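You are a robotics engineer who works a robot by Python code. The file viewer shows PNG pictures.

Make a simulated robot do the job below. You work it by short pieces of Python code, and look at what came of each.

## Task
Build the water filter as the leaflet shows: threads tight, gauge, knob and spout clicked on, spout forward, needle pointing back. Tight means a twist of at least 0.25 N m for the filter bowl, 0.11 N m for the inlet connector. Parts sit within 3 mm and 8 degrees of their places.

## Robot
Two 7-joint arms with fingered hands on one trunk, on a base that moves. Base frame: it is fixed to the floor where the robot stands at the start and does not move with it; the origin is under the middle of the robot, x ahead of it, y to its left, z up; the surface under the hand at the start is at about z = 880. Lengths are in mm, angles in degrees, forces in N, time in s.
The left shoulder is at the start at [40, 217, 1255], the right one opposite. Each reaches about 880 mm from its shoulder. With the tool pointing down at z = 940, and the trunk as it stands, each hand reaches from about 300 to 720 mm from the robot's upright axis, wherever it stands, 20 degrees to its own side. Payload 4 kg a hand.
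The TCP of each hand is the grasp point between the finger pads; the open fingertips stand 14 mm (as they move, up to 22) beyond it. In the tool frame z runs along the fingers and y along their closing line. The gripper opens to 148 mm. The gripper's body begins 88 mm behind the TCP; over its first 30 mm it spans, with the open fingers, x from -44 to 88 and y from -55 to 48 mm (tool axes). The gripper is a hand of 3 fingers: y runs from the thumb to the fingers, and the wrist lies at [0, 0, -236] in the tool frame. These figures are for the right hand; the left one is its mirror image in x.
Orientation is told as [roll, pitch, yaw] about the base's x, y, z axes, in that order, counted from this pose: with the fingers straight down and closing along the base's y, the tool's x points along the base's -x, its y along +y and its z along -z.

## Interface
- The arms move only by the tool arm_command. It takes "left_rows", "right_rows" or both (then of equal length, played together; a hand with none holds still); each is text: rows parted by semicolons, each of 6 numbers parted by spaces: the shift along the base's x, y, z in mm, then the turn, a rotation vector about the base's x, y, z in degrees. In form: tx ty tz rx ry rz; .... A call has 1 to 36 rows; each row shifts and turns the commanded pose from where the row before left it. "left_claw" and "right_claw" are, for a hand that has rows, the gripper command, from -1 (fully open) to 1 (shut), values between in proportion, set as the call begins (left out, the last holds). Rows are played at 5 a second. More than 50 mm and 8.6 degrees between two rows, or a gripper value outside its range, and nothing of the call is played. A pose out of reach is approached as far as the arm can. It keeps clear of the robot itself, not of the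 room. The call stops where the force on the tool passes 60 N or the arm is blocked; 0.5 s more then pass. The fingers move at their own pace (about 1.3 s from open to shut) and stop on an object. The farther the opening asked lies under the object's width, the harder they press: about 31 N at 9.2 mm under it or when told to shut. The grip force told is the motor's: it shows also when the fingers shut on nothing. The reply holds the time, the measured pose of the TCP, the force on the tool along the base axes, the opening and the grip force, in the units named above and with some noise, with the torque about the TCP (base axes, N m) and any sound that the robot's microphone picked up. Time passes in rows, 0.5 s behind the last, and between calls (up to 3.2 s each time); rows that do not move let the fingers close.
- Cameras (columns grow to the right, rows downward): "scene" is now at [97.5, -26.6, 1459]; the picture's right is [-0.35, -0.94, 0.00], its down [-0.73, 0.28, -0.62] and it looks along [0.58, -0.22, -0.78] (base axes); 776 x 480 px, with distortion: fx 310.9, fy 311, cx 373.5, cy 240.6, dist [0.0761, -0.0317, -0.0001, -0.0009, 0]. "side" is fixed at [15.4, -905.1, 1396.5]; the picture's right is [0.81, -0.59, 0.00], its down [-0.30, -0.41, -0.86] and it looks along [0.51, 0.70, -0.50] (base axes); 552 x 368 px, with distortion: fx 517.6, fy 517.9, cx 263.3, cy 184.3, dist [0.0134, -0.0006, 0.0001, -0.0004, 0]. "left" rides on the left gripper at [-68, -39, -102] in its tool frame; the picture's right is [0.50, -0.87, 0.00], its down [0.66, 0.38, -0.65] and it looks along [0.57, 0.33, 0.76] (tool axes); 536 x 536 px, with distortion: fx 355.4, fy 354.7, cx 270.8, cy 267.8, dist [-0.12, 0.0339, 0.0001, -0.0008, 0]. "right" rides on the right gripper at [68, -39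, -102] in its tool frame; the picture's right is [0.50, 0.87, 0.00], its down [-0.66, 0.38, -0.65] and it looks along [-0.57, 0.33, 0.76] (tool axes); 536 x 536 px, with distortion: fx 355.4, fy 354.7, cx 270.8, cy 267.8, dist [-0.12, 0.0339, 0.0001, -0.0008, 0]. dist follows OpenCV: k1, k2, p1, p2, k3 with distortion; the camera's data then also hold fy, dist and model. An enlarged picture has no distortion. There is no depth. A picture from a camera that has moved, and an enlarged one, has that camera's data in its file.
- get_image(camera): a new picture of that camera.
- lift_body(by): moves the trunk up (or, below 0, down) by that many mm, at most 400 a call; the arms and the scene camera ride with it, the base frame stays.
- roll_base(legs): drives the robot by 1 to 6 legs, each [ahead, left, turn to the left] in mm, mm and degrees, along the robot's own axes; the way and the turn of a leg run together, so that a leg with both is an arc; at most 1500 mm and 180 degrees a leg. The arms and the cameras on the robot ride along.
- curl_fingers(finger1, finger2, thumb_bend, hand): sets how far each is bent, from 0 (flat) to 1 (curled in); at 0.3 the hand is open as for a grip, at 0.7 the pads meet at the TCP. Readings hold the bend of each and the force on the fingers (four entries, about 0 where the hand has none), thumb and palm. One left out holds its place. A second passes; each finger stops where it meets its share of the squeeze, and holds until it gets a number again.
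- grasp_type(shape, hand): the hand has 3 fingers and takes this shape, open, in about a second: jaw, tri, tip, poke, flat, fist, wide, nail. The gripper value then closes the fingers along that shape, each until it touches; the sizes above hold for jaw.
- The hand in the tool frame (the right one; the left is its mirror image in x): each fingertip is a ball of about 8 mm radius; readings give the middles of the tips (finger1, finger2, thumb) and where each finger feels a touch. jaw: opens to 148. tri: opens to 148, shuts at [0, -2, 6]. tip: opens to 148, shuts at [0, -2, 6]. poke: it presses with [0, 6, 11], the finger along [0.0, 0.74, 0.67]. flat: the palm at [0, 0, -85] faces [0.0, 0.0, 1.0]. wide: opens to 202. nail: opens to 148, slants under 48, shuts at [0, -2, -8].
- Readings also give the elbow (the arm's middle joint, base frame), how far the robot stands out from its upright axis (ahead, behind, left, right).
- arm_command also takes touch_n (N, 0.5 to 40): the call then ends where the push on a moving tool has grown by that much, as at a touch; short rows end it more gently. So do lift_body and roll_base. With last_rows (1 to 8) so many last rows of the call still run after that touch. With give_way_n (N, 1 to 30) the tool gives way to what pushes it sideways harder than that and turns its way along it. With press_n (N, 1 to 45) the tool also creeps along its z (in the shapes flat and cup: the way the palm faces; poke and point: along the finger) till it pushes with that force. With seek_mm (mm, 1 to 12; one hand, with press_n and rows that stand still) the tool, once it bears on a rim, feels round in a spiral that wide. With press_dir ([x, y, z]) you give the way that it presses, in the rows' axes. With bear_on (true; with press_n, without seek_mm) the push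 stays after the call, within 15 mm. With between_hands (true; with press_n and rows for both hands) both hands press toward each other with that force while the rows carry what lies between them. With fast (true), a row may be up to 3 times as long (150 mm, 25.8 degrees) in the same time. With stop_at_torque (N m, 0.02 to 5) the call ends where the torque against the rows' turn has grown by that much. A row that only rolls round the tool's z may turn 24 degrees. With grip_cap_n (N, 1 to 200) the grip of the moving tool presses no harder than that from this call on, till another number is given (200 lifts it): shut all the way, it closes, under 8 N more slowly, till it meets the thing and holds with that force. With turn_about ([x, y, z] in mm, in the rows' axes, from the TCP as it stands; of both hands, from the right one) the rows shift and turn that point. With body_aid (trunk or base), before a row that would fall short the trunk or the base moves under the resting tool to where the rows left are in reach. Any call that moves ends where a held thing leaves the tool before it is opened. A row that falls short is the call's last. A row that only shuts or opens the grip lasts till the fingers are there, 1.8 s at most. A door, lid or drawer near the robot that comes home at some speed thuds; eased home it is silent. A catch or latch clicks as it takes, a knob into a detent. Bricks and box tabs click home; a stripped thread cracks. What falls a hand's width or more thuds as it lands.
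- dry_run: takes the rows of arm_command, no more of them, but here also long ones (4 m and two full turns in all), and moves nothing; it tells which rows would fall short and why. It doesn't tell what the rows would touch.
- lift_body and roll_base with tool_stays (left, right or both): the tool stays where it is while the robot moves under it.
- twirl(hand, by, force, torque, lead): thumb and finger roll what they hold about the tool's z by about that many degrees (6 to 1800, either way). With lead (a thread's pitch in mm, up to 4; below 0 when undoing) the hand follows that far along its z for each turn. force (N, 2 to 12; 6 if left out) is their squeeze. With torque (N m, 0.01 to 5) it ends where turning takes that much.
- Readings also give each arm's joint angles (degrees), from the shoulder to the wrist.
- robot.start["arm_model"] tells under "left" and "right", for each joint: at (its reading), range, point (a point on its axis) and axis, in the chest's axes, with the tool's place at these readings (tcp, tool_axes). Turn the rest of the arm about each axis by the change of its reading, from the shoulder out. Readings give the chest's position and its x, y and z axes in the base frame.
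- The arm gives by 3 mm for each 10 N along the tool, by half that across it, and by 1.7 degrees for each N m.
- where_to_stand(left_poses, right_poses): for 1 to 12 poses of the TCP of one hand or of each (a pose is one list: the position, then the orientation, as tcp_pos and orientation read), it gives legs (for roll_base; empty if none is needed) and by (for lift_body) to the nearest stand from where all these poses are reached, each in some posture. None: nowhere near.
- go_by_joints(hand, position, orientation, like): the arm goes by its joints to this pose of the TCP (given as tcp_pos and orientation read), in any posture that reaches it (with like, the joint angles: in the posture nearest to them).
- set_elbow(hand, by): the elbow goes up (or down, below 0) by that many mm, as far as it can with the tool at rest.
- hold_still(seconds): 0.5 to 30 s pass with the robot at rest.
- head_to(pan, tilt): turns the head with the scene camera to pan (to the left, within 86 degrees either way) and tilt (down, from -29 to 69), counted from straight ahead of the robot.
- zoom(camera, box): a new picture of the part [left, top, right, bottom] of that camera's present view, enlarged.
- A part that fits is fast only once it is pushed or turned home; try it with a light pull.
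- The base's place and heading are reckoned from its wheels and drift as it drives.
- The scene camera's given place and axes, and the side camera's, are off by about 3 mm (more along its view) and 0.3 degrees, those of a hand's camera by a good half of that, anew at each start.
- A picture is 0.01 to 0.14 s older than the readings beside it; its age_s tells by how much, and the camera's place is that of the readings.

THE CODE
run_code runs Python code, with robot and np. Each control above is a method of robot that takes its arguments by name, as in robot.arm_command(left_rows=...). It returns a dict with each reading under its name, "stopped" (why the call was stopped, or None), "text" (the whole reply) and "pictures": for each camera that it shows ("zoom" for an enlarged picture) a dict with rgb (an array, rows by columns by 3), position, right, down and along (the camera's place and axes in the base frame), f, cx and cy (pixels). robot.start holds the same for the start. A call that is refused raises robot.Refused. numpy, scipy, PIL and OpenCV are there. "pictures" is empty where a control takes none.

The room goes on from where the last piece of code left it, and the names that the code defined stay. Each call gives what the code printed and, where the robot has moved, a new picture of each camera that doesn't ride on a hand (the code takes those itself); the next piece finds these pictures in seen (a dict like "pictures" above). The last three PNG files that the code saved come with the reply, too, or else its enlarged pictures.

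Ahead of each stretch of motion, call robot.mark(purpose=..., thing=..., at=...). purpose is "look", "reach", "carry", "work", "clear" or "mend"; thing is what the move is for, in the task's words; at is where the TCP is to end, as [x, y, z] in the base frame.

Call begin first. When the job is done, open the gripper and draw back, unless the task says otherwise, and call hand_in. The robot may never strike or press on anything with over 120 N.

Request:
begin()

```text
The code runs in /workdir/runs/start0.
clock: 0.0
left_tcp_pos: [486.6, 190.6, 987.6]
left_orientation: [0.0, 0.0, 0.1]
left_force: [0.4, -0.4, 0.1]
left_torque: [0.0, 0.03, -0.02]
left_gripper_width: 148.1
left_grip_force: 0.1
left_shape: jaw
left_bend: [0.3, 0.3, 0.3]
left_finger forces: [0.1, 0.0, 0.0, 0.0, 0.0, 0.0]
left_fingertips: [[-71.4, 40.3, 6.4], [70.4, 40.5, 6.5], [0.1, -81.7, 5.9]]
left_joint angles: [88.4, 40.5, -93.3, 105.7, -125.2, 104.1, -57.4]
left_elbow: [337.1, 430.5, 1244.1]
right_tcp_pos: [347.2, -162.3, 1144.8]
right_orientation: [0.0, 0.2, -0.1]
right_force: [0.1, 0.7, 0.4]
right_torque: [0.03, -0.03, -0.01]
right_gripper_width: 147.7
right_grip_force: 0.1
right_shape: jaw
right_bend: [0.3, 0.3, 0.3]
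right_finger forces: [0.0, 0.0, 0.1, 0.0, 0.0, 0.0]
right_fingertips: [[71.5, 40.1, 6.1], [-70.7, 40.9, 6.5], [0.4, -81.6, 5.8]]
right_joint angles: [97.5, 40.0, -70.3, 130.7, -117.2, 131.5, 136.5]
right_elbow: [334.5, -429.4, 1307.1]
trunk travel left (down, up): [-425.0, 81.0]
robot x, y, heading: [2.6, -1.6, 0.3]
stands out: [580.0, 276.0, 497.0, 502.0]
chest position: [6.2, 0.1, 1254.1]
chest axes: [[1.0, 0.0, -0.0045], [0.0, 1.0, 0.0], [0.0045, 0.0, 1.0]]
head pan, tilt: [-20.6, 51.3]
at 0 s; pictures: scene, side
```

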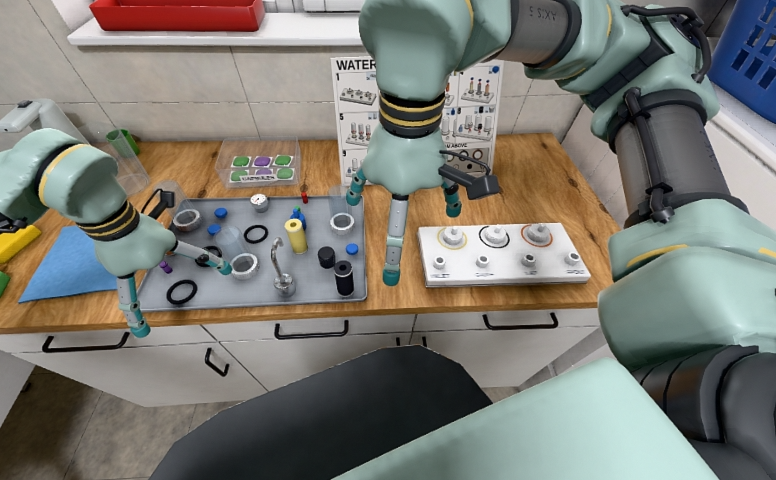

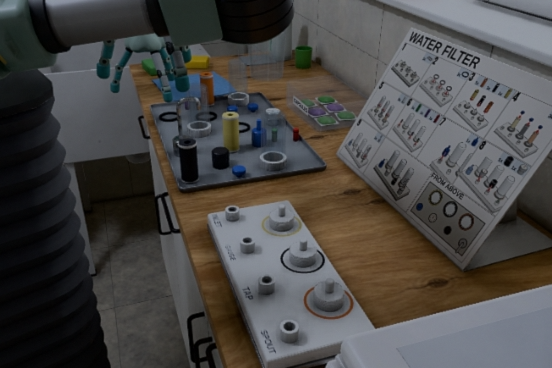

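```python
import os
from PIL import Image
print(robot.start.keys())
def save(p,name):
    Image.fromarray(p['rgb']).save(name)
r=robot.zoom(camera="side",box=[330,20,552,280])
print(r['pictures']['zoom']['rgb'].shape, {k:v for k,v in r['pictures']['zoom'].items() if k!='rgb'})
save(r['pictures']['zoom'],'z1.png')
r=robot.get_image(camera="right"); save(r['pictures']['right'],'r.png')
r=robot.get_image(camera="left"); save(r['pictures']['left'],'l.png')
```

```text
dict_keys(['stopped', 'text', 'clock', 'left_tcp_pos', 'left_orientation', 'left_force', 'left_torque', 'left_gripper_width', 'left_grip_force', 'left_shape', 'left_bend', 'left_finger forces', 'left_fingertips', 'left_joint angles', 'left_elbow', 'right_tcp_pos', 'right_orientation', 'right_force', 'right_torque', 'right_gripper_width', 'right_grip_force', 'right_shape', 'right_bend', 'right_finger forces', 'right_fingertips', 'right_joint angles', 'right_elbow', 'trunk travel left (down, up)', 'robot x, y, heading', 'stands out', 'chest position', 'chest axes', 'head pan, tilt', 'pictures', 'arm_model'])
(372, 552, 3) {'position': array([  15.4, -905.1, 1396.5]), 'right': array([ 0.8092, -0.5876,  0.    ]), 'down': array([-0.2957, -0.4072, -0.8642]), 'along': array([ 0.5078,  0.6993, -0.5032]), 'f': 742.2, 'cx': 135.3, 'cy': 235.1, 'age_s': 0.02}
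at 0 s; pictures: z1.png, r.png, l.png
```

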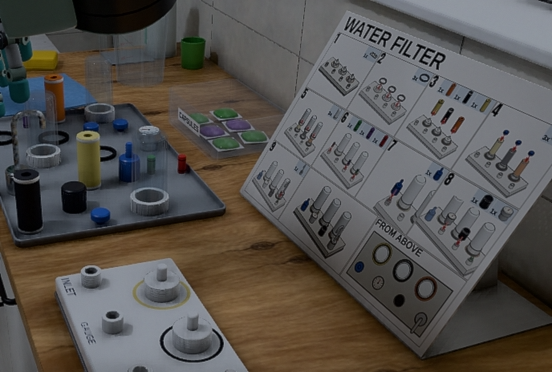

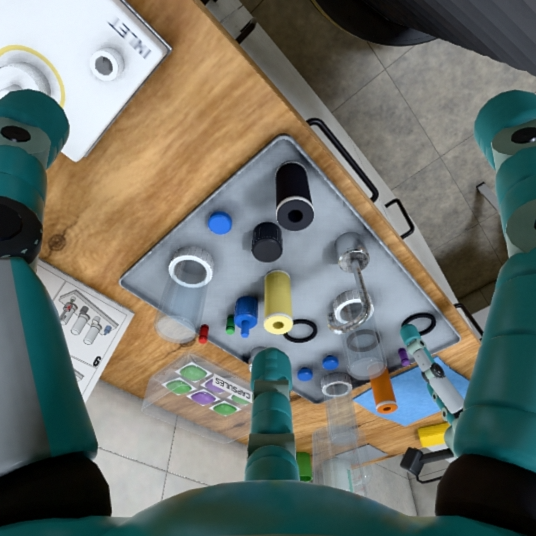

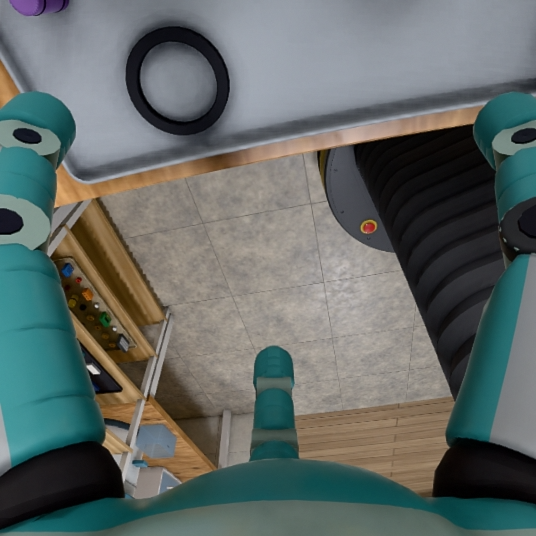

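```python
def zoom(cam,box,name=None,gain=1.0):
    r=robot.zoom(camera=cam,box=box)
    p=r['pictures']['zoom']
    if name:
        a=np.clip(p['rgb'].astype(float)*gain,0,255).astype(np.uint8)
        im=Image.fromarray(a)
        im=im.resize((im.width*2,im.height*2),Image.BICUBIC)
        im.save(name)
    return p
zoom("side",[375,45,470,115],'z1.png',1.8)
zoom("side",[435,70,540,150],'z2.png',1.8)
zoom("side",[350,85,450,160],'z3.png',1.8)
```

```text
at 0 s; pictures: z1.png, z2.png, z3.png
```

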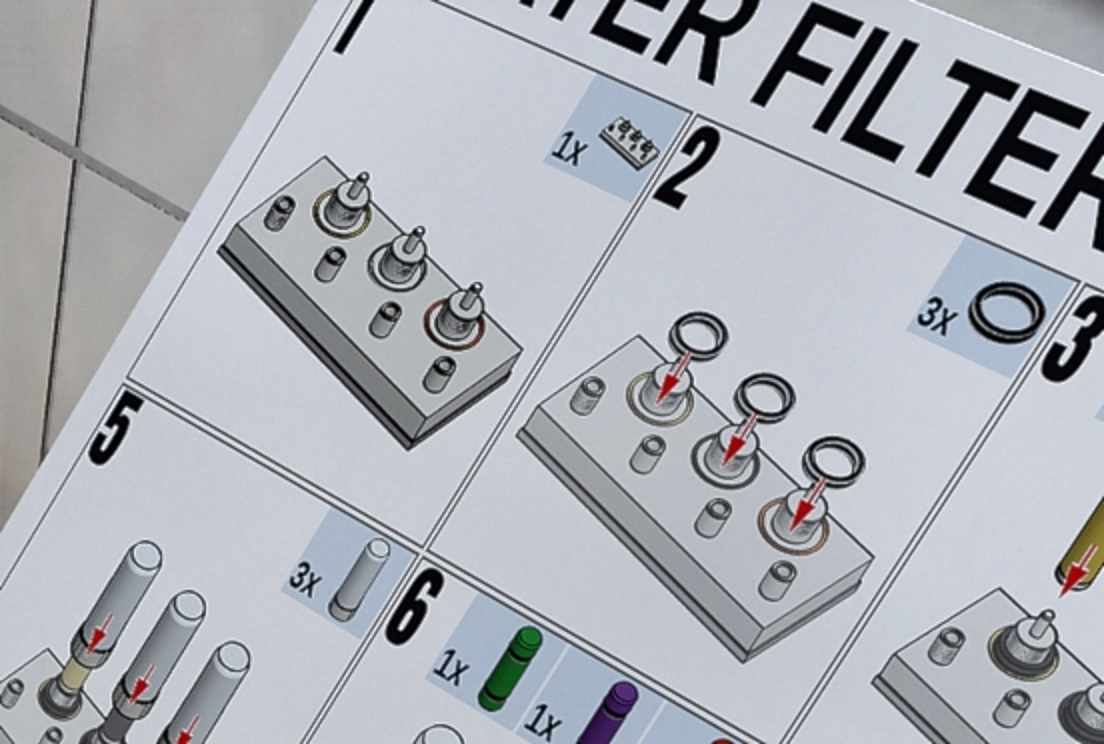

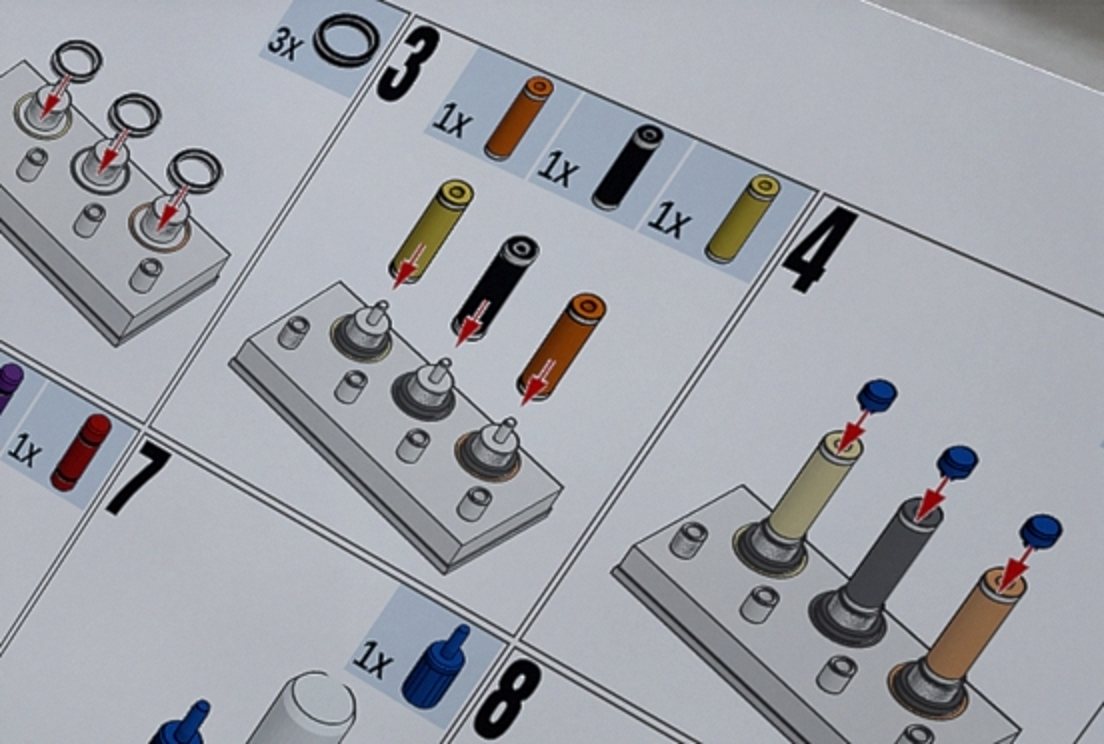

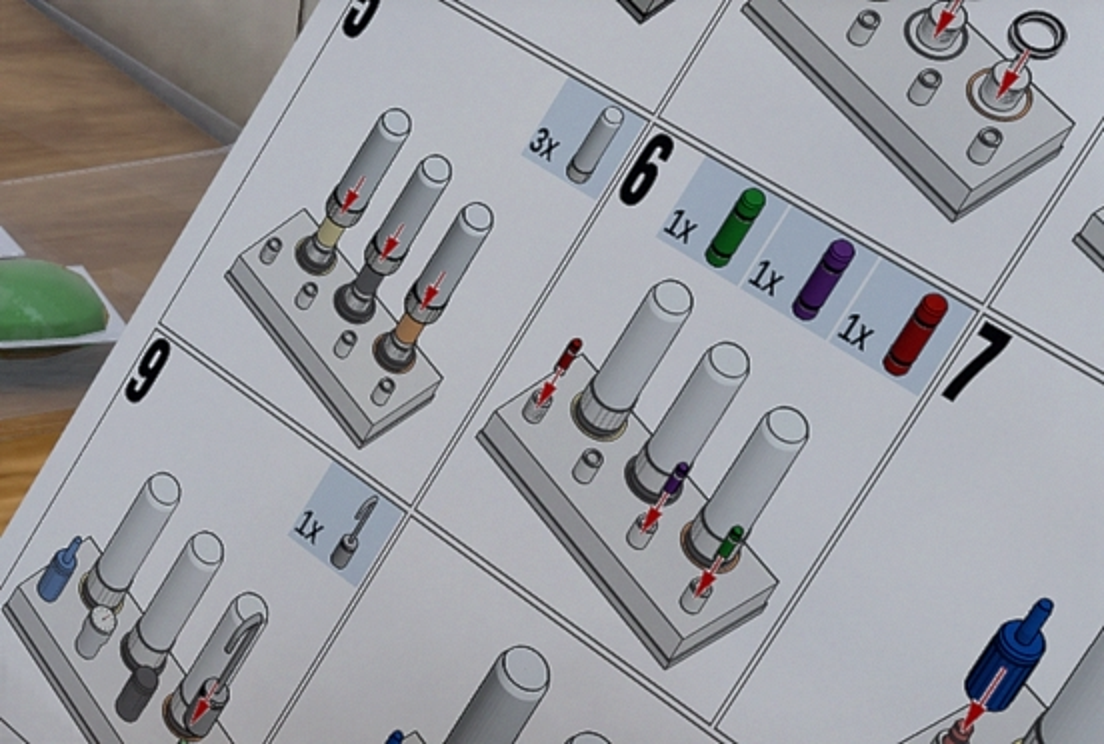

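```python
zoom("side",[425,125,535,215],'z1.png',1.8)
zoom("side",[335,130,435,210],'z2.png',1.8)
zoom("side",[400,175,500,265],'z3.png',1.8)
```

```text
at 0 s; pictures: z1.png, z2.png, z3.png
```

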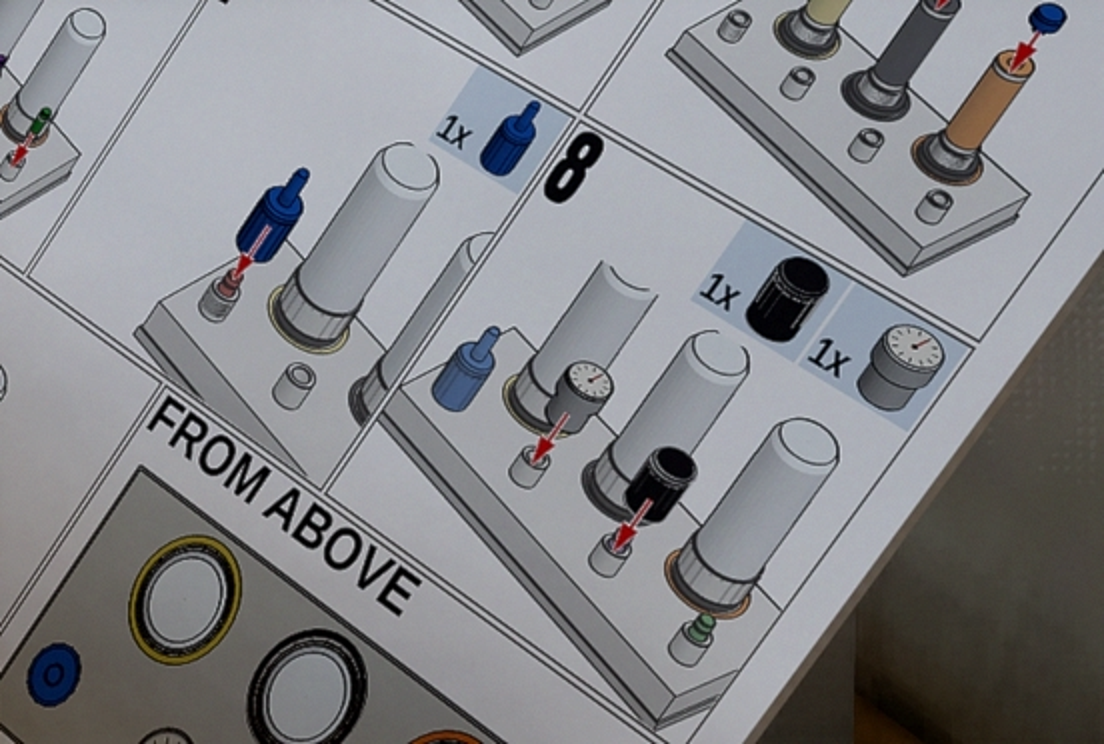

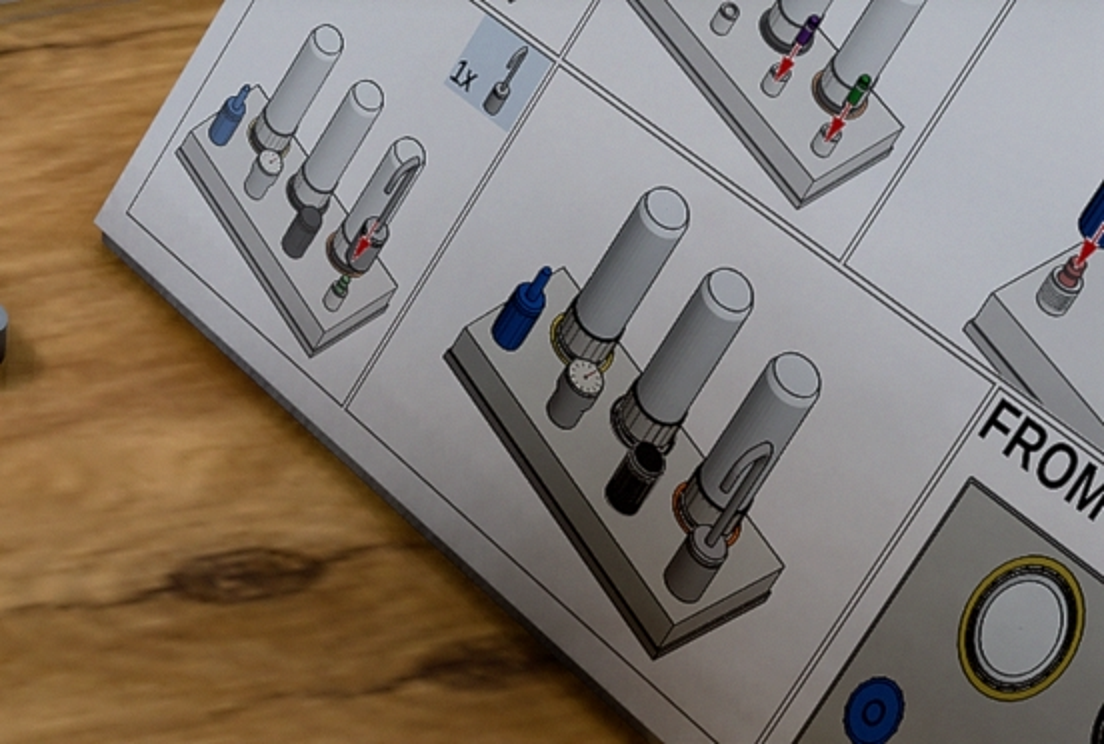

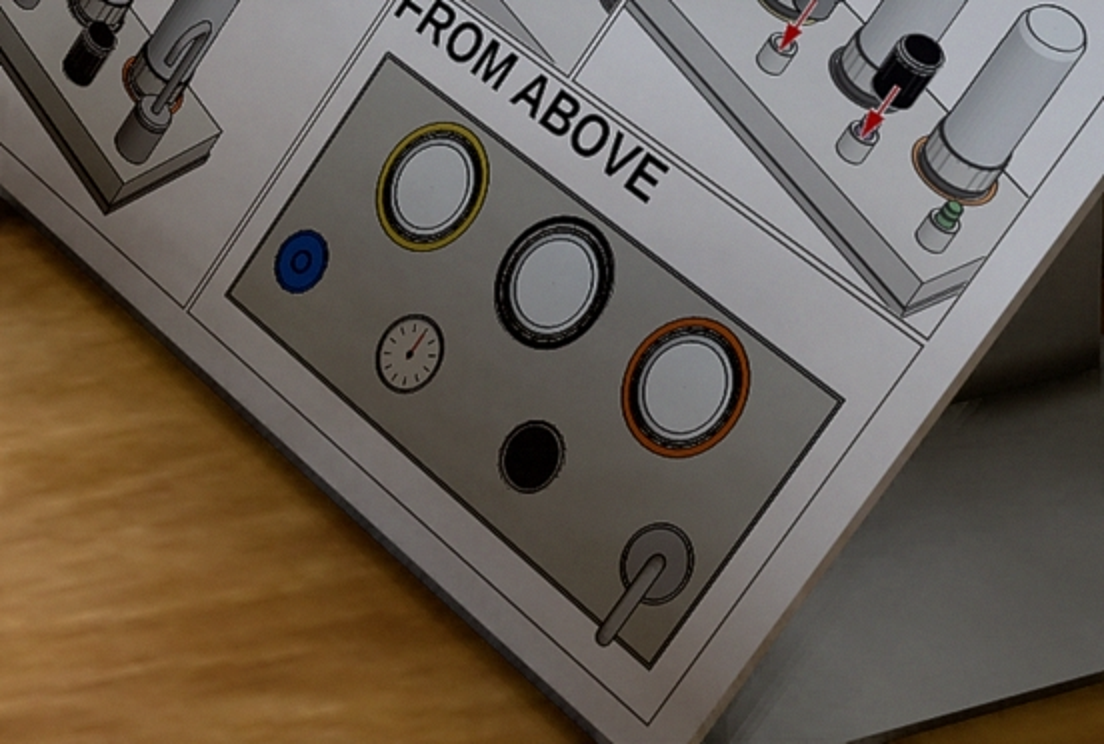

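```python
zoom("scene",[130,170,260,320],'z1.png',1.1)
zoom("scene",[240,170,380,320],'z2.png',1.1)
zoom("scene",[410,200,600,300],'z3.png',1.0)
```

```text
at 0 s; pictures: z1.png, z2.png, z3.png
```

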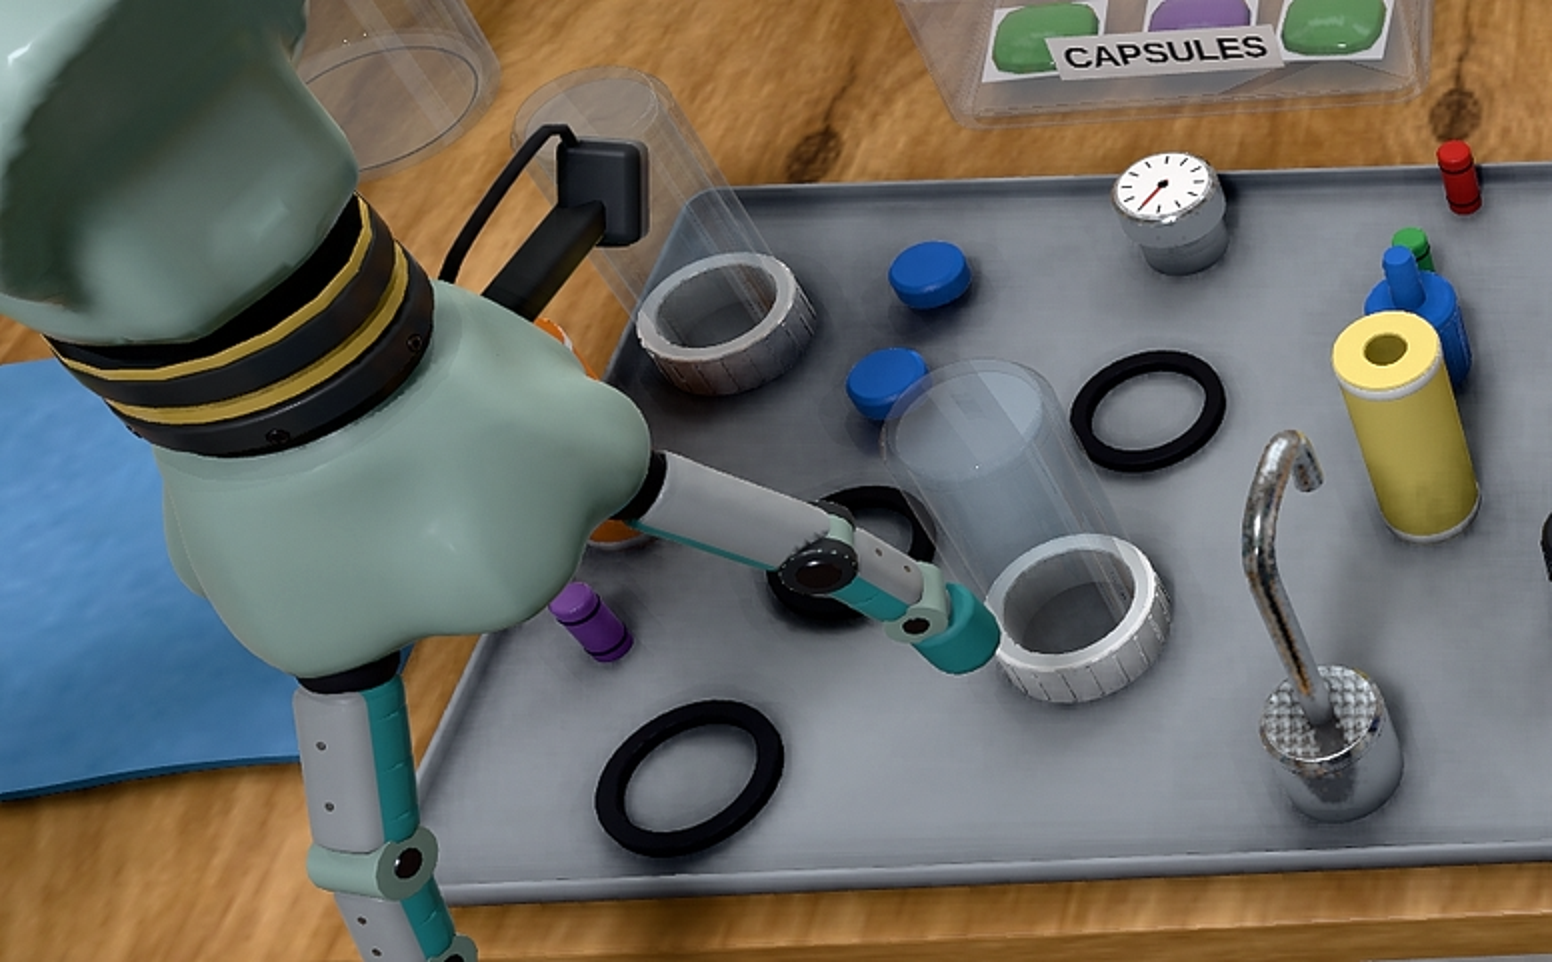

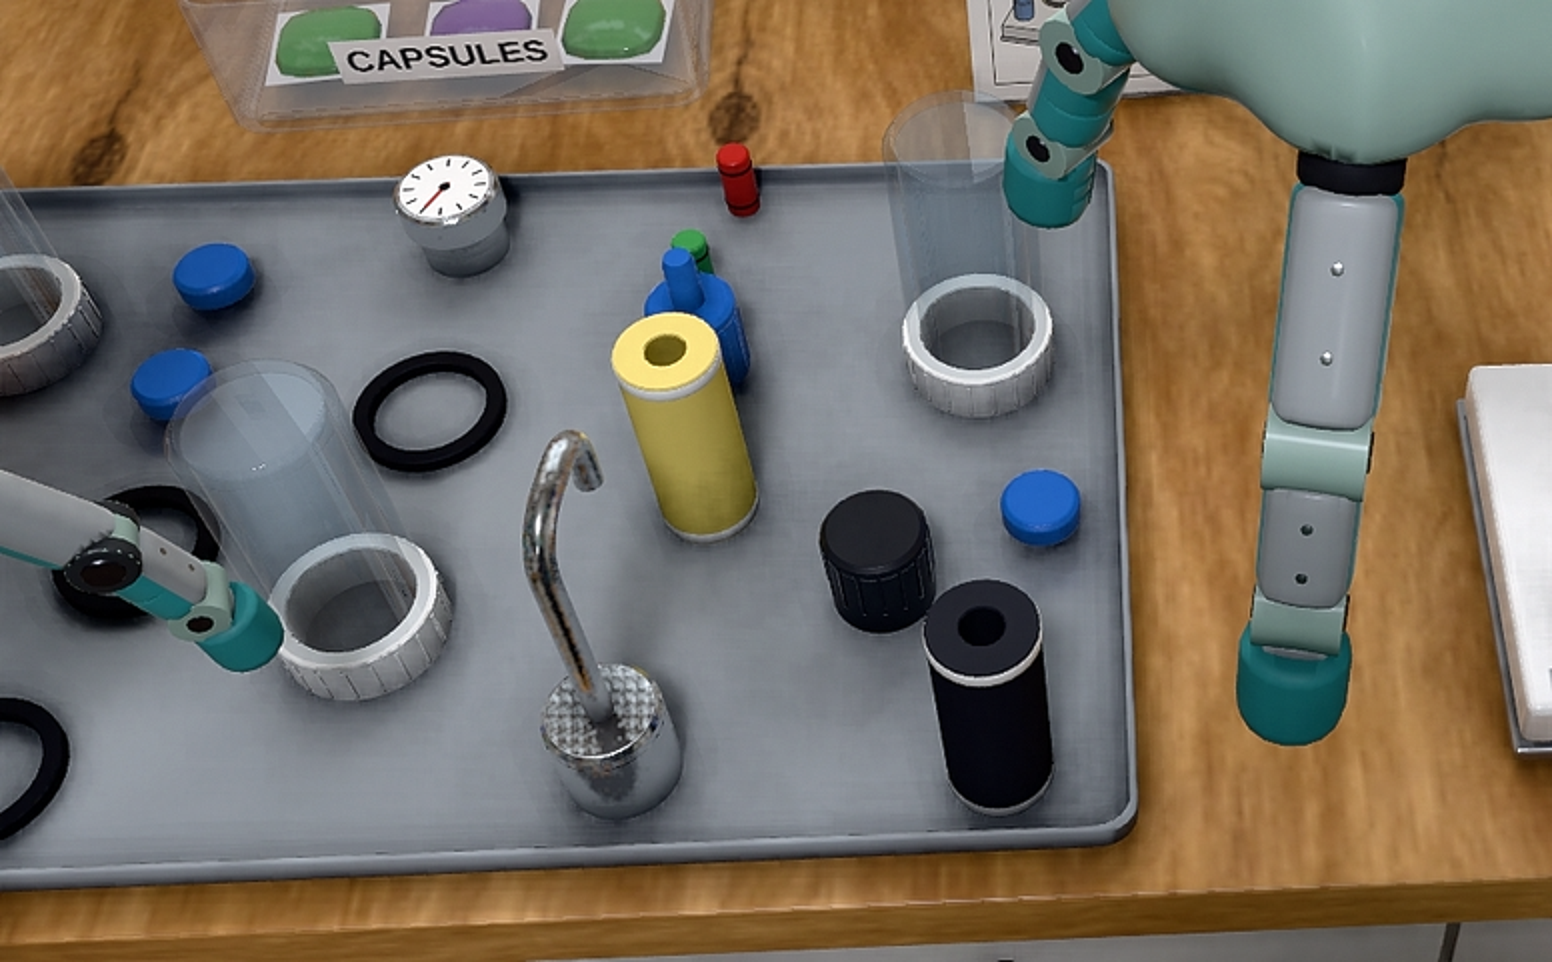

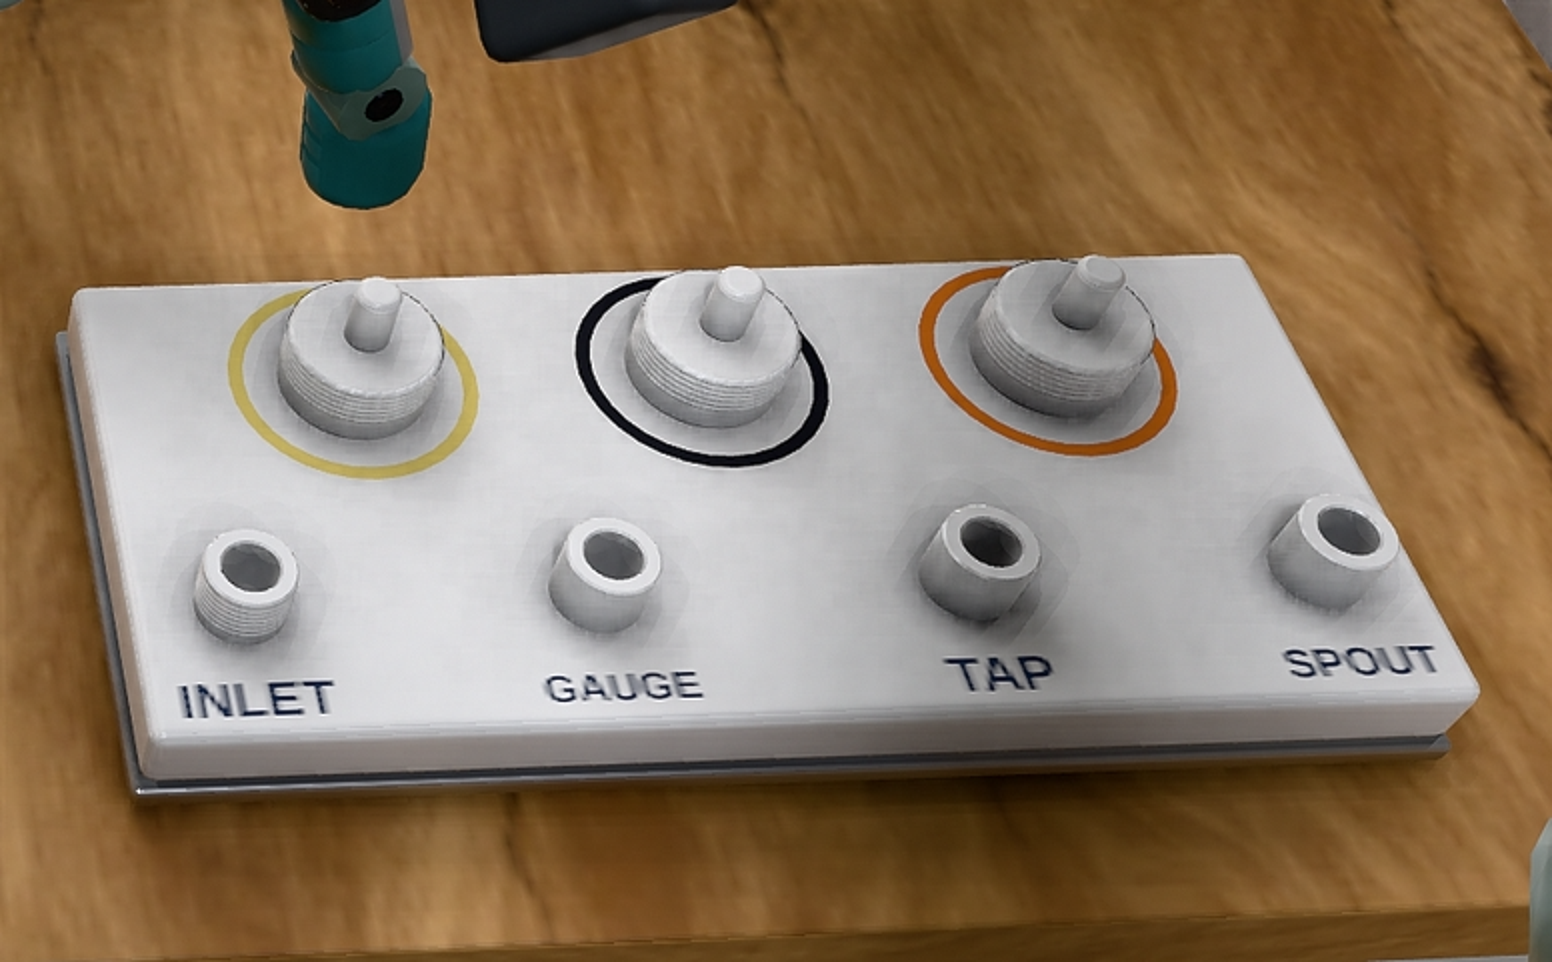

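```python
zoom("side",[150,55,270,145],'z1.png',1.8)
zoom("side",[165,100,330,200],'z2.png',1.8)
zoom("side",[200,190,380,368],'z3.png',1.8)
```

```text
at 0 s; pictures: z1.png, z2.png, z3.png
```

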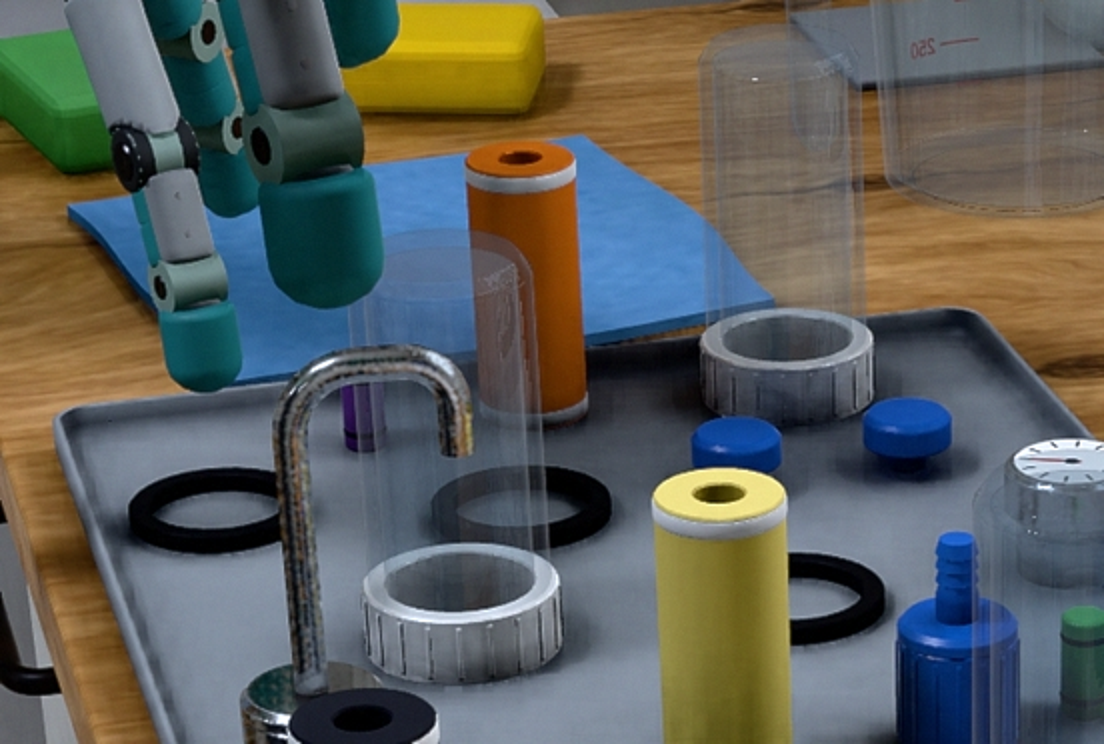

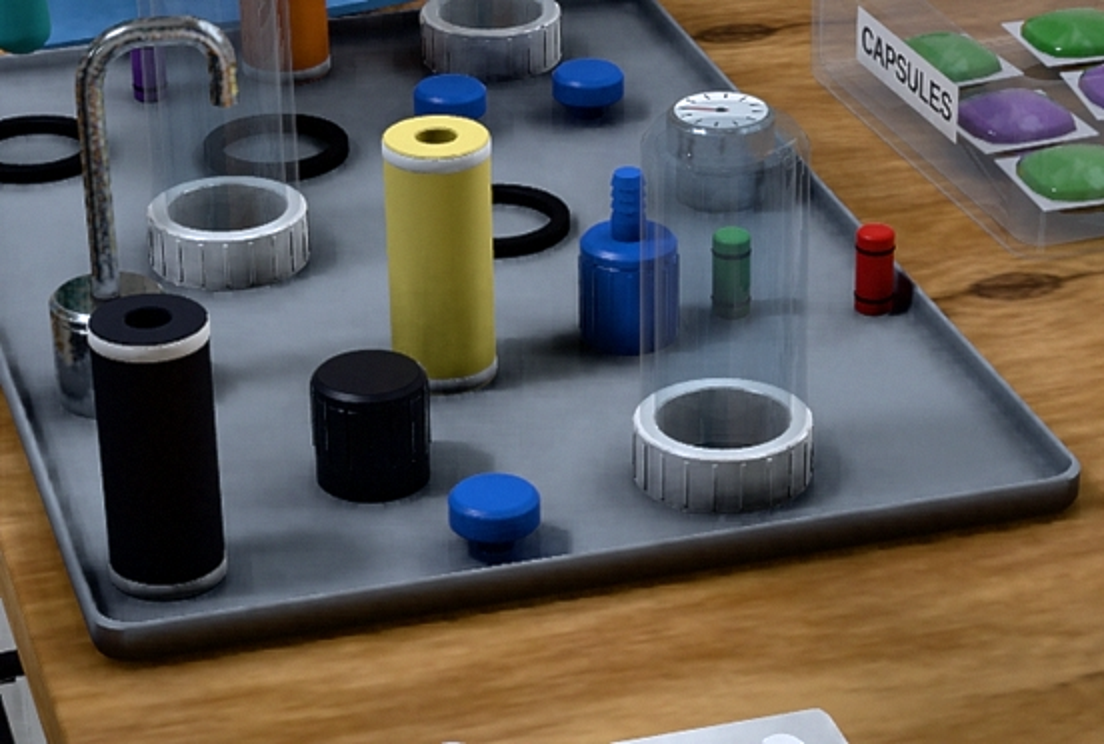

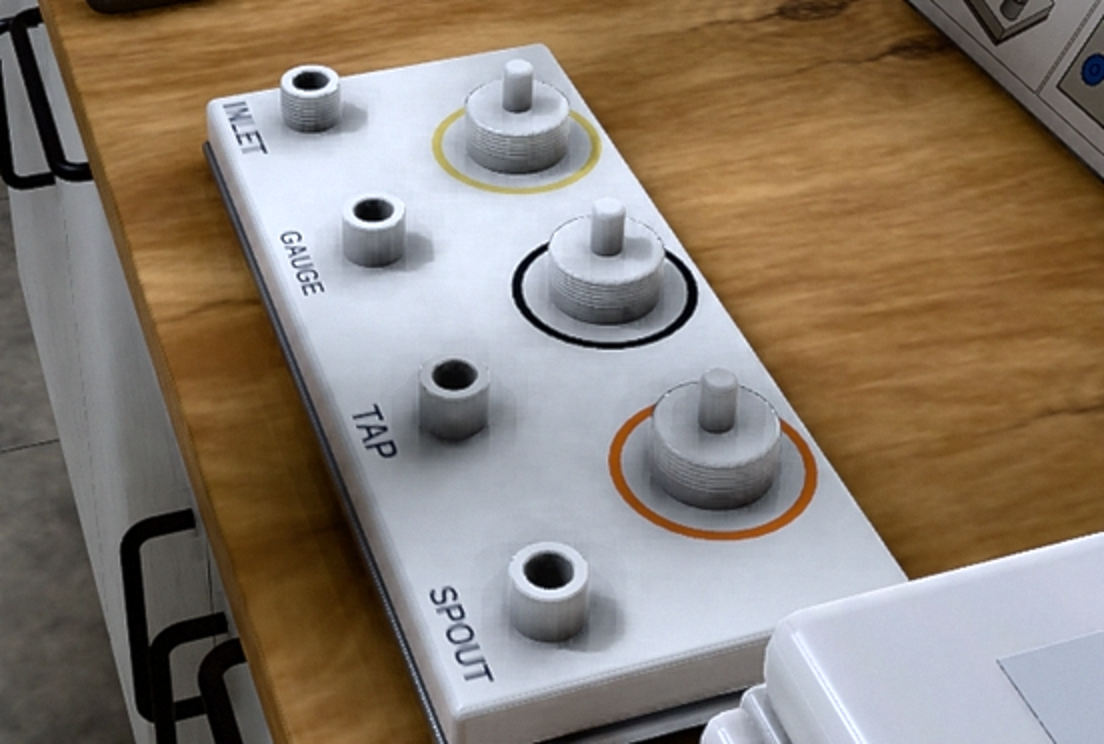

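```python
import cv2, pickle
from scipy.spatial.transform import Rotation as Rot
from scipy.optimize import least_squares
np.set_printoptions(precision=2,suppress=True,linewidth=160)
Z={}
def zoom(cam,box,key,gain=1.0,fn=None):
    r=robot.zoom(camera=cam,box=[int(round(b)) for b in box])
    p=dict(r['pictures']['zoom']); p['cam']=cam; p['gain']=gain
    Z[key]=p
    if fn: show(key,fn)
    return p
def img2(key):
    p=Z[key]
    a=np.clip(p['rgb'].astype(float)*p.get('gain',1),0,255).astype(np.uint8)
    return cv2.resize(a,None,fx=2,fy=2,interpolation=cv2.INTER_CUBIC)
def show(key,fn):
    Image.fromarray(img2(key)).save(fn)
def ray(key,u,v):  # u,v in 2x picture
    p=Z[key]; u=(u+0.5)/2-0.5; v=(v+0.5)/2-0.5
    d=p['along']+p['right']*(u-p['cx'])/p['f']+p['down']*(v-p['cy'])/p['f']
    return np.array(p['position'],float), d/np.linalg.norm(d)
def onz(key,u,v,z):
    o,d=ray(key,u,v); return o+d*(z-o[2])/d[2]
def tri(*obs):
    A=np.zeros((3,3));b=np.zeros(3);R=[]
    for k,u,v in obs:
        o,d=ray(k,u,v);M=np.eye(3)-np.outer(d,d);A+=M;b+=M@o;R.append((o,M))
    x=np.linalg.solve(A,b)
    return x,[round(float(np.linalg.norm(M@(x-o))),2) for o,M in R]
def proj(key,P):
    p=Z[key];P=np.atleast_2d(P)-p['position']
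    w=P@p['along'];u=P@p['right']/w*p['f']+p['cx'];v=P@p['down']/w*p['f']+p['cy']
    return np.stack([(u+0.5)*2-0.5,(v+0.5)*2-0.5],-1)
zoom("scene",[130,170,260,320],'sA',1.1)
zoom("scene",[240,170,380,320],'sB',1.1)
zoom("scene",[410,200,600,300],'sM',1.0)
zoom("side",[150,55,270,145],'dA',1.8)
zoom("side",[165,100,330,200],'dB',1.8)
zoom("side",[200,190,380,368],'dM',1.8)
T={
'pinY':[('sM',378,292),('dM',518,67)],
'pinK':[('sM',741,280),('dM',608,206)],
'pinO':[('sM',1101,270),('dM',719,378)],
'inlet':[('sM',250,565),('dM',310,79)],
'gaugeP':[('sM',613,554),('dM',374,209)],
'tap':[('sM',991,541),('dM',454,373)],
'spoutP':[('sM',1349,529),('dM',548,569)],
'ringY':[('sM',354,379),('dM',516,146)],
'ringK':[('sM',702,367),('dM',605,288)],
'ringO':[('sM',1048,356),('dM',713,466)],
'cY':[('sB',665,350),('dB',437,135)],
'cK':[('sB',981,625),('dB',149,317)],
'gauge':[('sB',445,186),('dB',721,109)],
'red':[('sB',734,153),('dB',875,231)],
'green':[('sB',689,241),('dB',731,234)],
'conn':[('sB',678,259),('dB',627,172)],
'knob':[('sB',875,530),('dB',369,373)],
'cap1':[('sB',1041,499),('dB',494,494)],
'cap2':[('sB',213,268),('dB',588,72)],
'cap3':[('sB',171,376),('dB',450,88)],
'bowl1':[('sB',978,329),('dB',722,417)],
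'bowl2':[('sB',355,602),('dB',228,206)],
'bowl3':[('sA',721,307),('dA',786,337)],
'ring1':[('sA',689,774),('dA',214,503)],
'ring2':[('sA',850,550),('dA',520,500)],
'purple':[('sA',573,598),('dA',362,375)],
}
for k,o in T.items():
    print(k,*tri(*o))
```

```text
pinY [ 453.27 -351.4   944.34] [1.33, 1.33]
pinK [ 423.21 -441.66  944.82] [1.22, 1.22]
pinO [ 393.15 -531.88  944.79] [1.27, 1.27]
inlet [ 398.26 -287.85  926.53] [1.35, 1.35]
gaugeP [ 369.81 -374.05  926.25] [1.47, 1.47]
tap [ 339.76 -464.11  926.71] [1.39, 1.39]
spoutP [ 310.98 -550.11  926.77] [1.1, 1.1]
ringY [ 452.71 -352.17  908.31] [1.05, 1.05]
ringK [ 423.02 -442.27  909.07] [1.29, 1.29]
ringO [ 393.08 -532.71  908.9 ] [1.09, 1.09]
cY [566.93 -23.04 964.52] [1.58, 1.58]
cK [426.27 -88.4  964.85] [1.4, 1.4]
gauge [729.27  40.23 913.8 ] [1.59, 1.59]
red [712.78 -69.55 909.44] [1.44, 1.44]
green [671.3  -42.55 909.25] [1.71, 1.71]
conn [632.42 -36.1  939.52] [1.8, 1.8]
knob [507.93 -72.42 916.3 ] [1.74, 1.74]
cap1 [ 514.2  -132.2   897.93] [1.65, 1.65]
cap2 [734.12 132.56 897.36] [1.88, 1.88]
cap3 [682.54 151.15 896.97] [1.8, 1.8]
bowl1 [ 597.98 -134.87  899.5 ] [1.95, 1.95]
bowl2 [554.05  98.28 899.39] [2.47, 2.47]
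bowl3 [737.69 206.66 899.44] [2.17, 2.17]
ring1 [539.55 224.5  885.02] [1.24, 1.24]
ring2 [616.3  172.04 884.22] [2.03, 2.03]
purple [608.5  252.27 903.09] [0.11, 0.11]
at 0 s; pictures: 020_zoom.png, 021_zoom.png, 022_zoom.png
```

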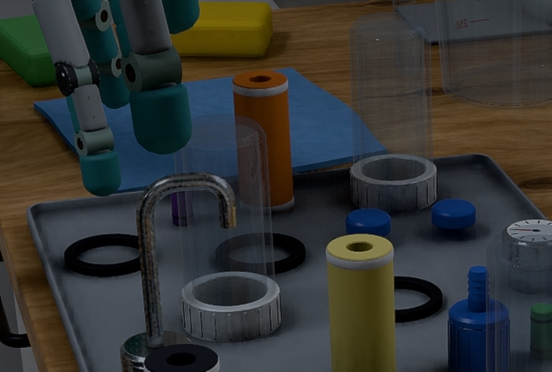

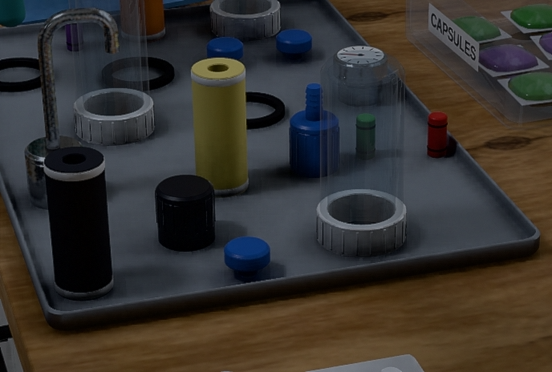

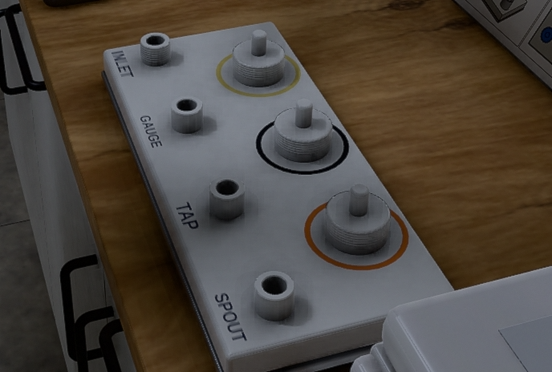

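```python
zoom("right",[150,150,390,390],'rA',1.0,'z1.png')
zoom("right",[280,270,450,440],'rB',1.0,'z2.png')
zoom("right",[0,0,180,180],'rM',1.0,'z3.png')
for k in ['rA','sA','dA']: print({a:b for a,b in Z[k].items() if a!='rgb'})
print(robot.start['arm_model'])
```

```text
{'position': array([ 279. , -200.1, 1247.4]), 'right': array([-0.5 ,  0.87,  0.  ]), 'down': array([0.66, 0.38, 0.65]), 'along': array([ 0.57,  0.33, -0.76]), 'f': 770.3, 'cx': 269.3, 'cy': 263.0, 'age_s': 0.043, 'cam': 'right', 'gain': 1.0}
{'position': array([  97.5,  -26.6, 1459. ]), 'right': array([-0.35, -0.94,  0.  ]), 'down': array([-0.73,  0.28, -0.62]), 'along': array([ 0.58, -0.22, -0.78]), 'f': 1011.0, 'cx': 952.2, 'cy': 226.4, 'age_s': 0.024, 'cam': 'scene', 'gain': 1.1}
{'position': array([  15.4, -905.1, 1396.5]), 'right': array([ 0.81, -0.59,  0.  ]), 'down': array([-0.3 , -0.41, -0.86]), 'along': array([ 0.51,  0.7 , -0.5 ]), 'f': 2144.5, 'cx': 496.5, 'cy': 534.9, 'age_s': 0.02, 'cam': 'side', 'gain': 1.8}
{'left': {'at': [88.37, 40.49, -93.25, 105.66, -125.19, 104.06, -57.35], 'range': [[-66.0, 170.0], [-23.0, 147.0], [-147.0, 147.0], [2.0, 144.0], [-164.0, 164.0], [-164.0, 164.0], [-172.0, 172.0]], 'point': [[34.4, 146.4, 1.0], [34.4, 216.5, 1.0], [117.7, 287.6, -1.0], [331.5, 430.8, -7.8], [395.9, 362.9, -14.7], [474.7, 191.6, -26.9], [475.2, 191.6, -81.9]], 'axis': [[0.0, -1.0, 0.0], [0.0239, 0.0, 0.9997], [-0.7604, -0.6493, 0.0182], [-0.0607, 0.0432, -0.9972], [-0.4174, 0.9064, 0.0647], [0.4632, 0.7292, 0.5038], [-0.0079, 0.0001, 1.0]], 'slides': [False, False, False, False, False, False, False], 'tcp': [476.6, 191.6, -262.6], 'tool_axes': [[-1.0, 0.0, -0.0079], [0.0, 1.0, -0.0001], [0.0079, -0.0001, -1.0]]}, 'right': {'at': [97.53, 39.98, -70.33, 130.72, -117.24, 131.45, 136.52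], 'range': [[-66.0, 170.0], [-23.0, 147.0], [-147.0, 147.0], [2.0, 144.0], [-164.0, 164.0], [-164.0, 164.0], [-172.0, 172.0]], 'point': [[34.4, -146.5, 1.0], [34.4, -216.6, 1.0], [117.6, -287.0, 12.3], [328.3, -429.6, 51.4], [349.8, -344.2, 83.9], [335.5, -161.7, 130.6], [335.9, -161.7, 75.6]], 'axis': [[0.0, -1.0, 0.0], [0.1355, 0.0, -0.9908], [0.7592, -0.6425, 0.1038], [-0.3419, -0.258, 0.9036], [-0.0755, 0.966, 0.2472], [-0.6235, 0.5979, -0.5038], [0.0072, 0.0016, -1.0]], 'slides': [False, False, False, False, False, False, False], 'tcp': [337.2, -161.4, -105.1], 'tool_axes': [[-1.0, 0.0021, -0.0072], [0.0021, 1.0, 0.0016], [0.0072, 0.0016, -1.0]]}}
at 0 s; pictures: z1.png, z2.png, z3.png
```

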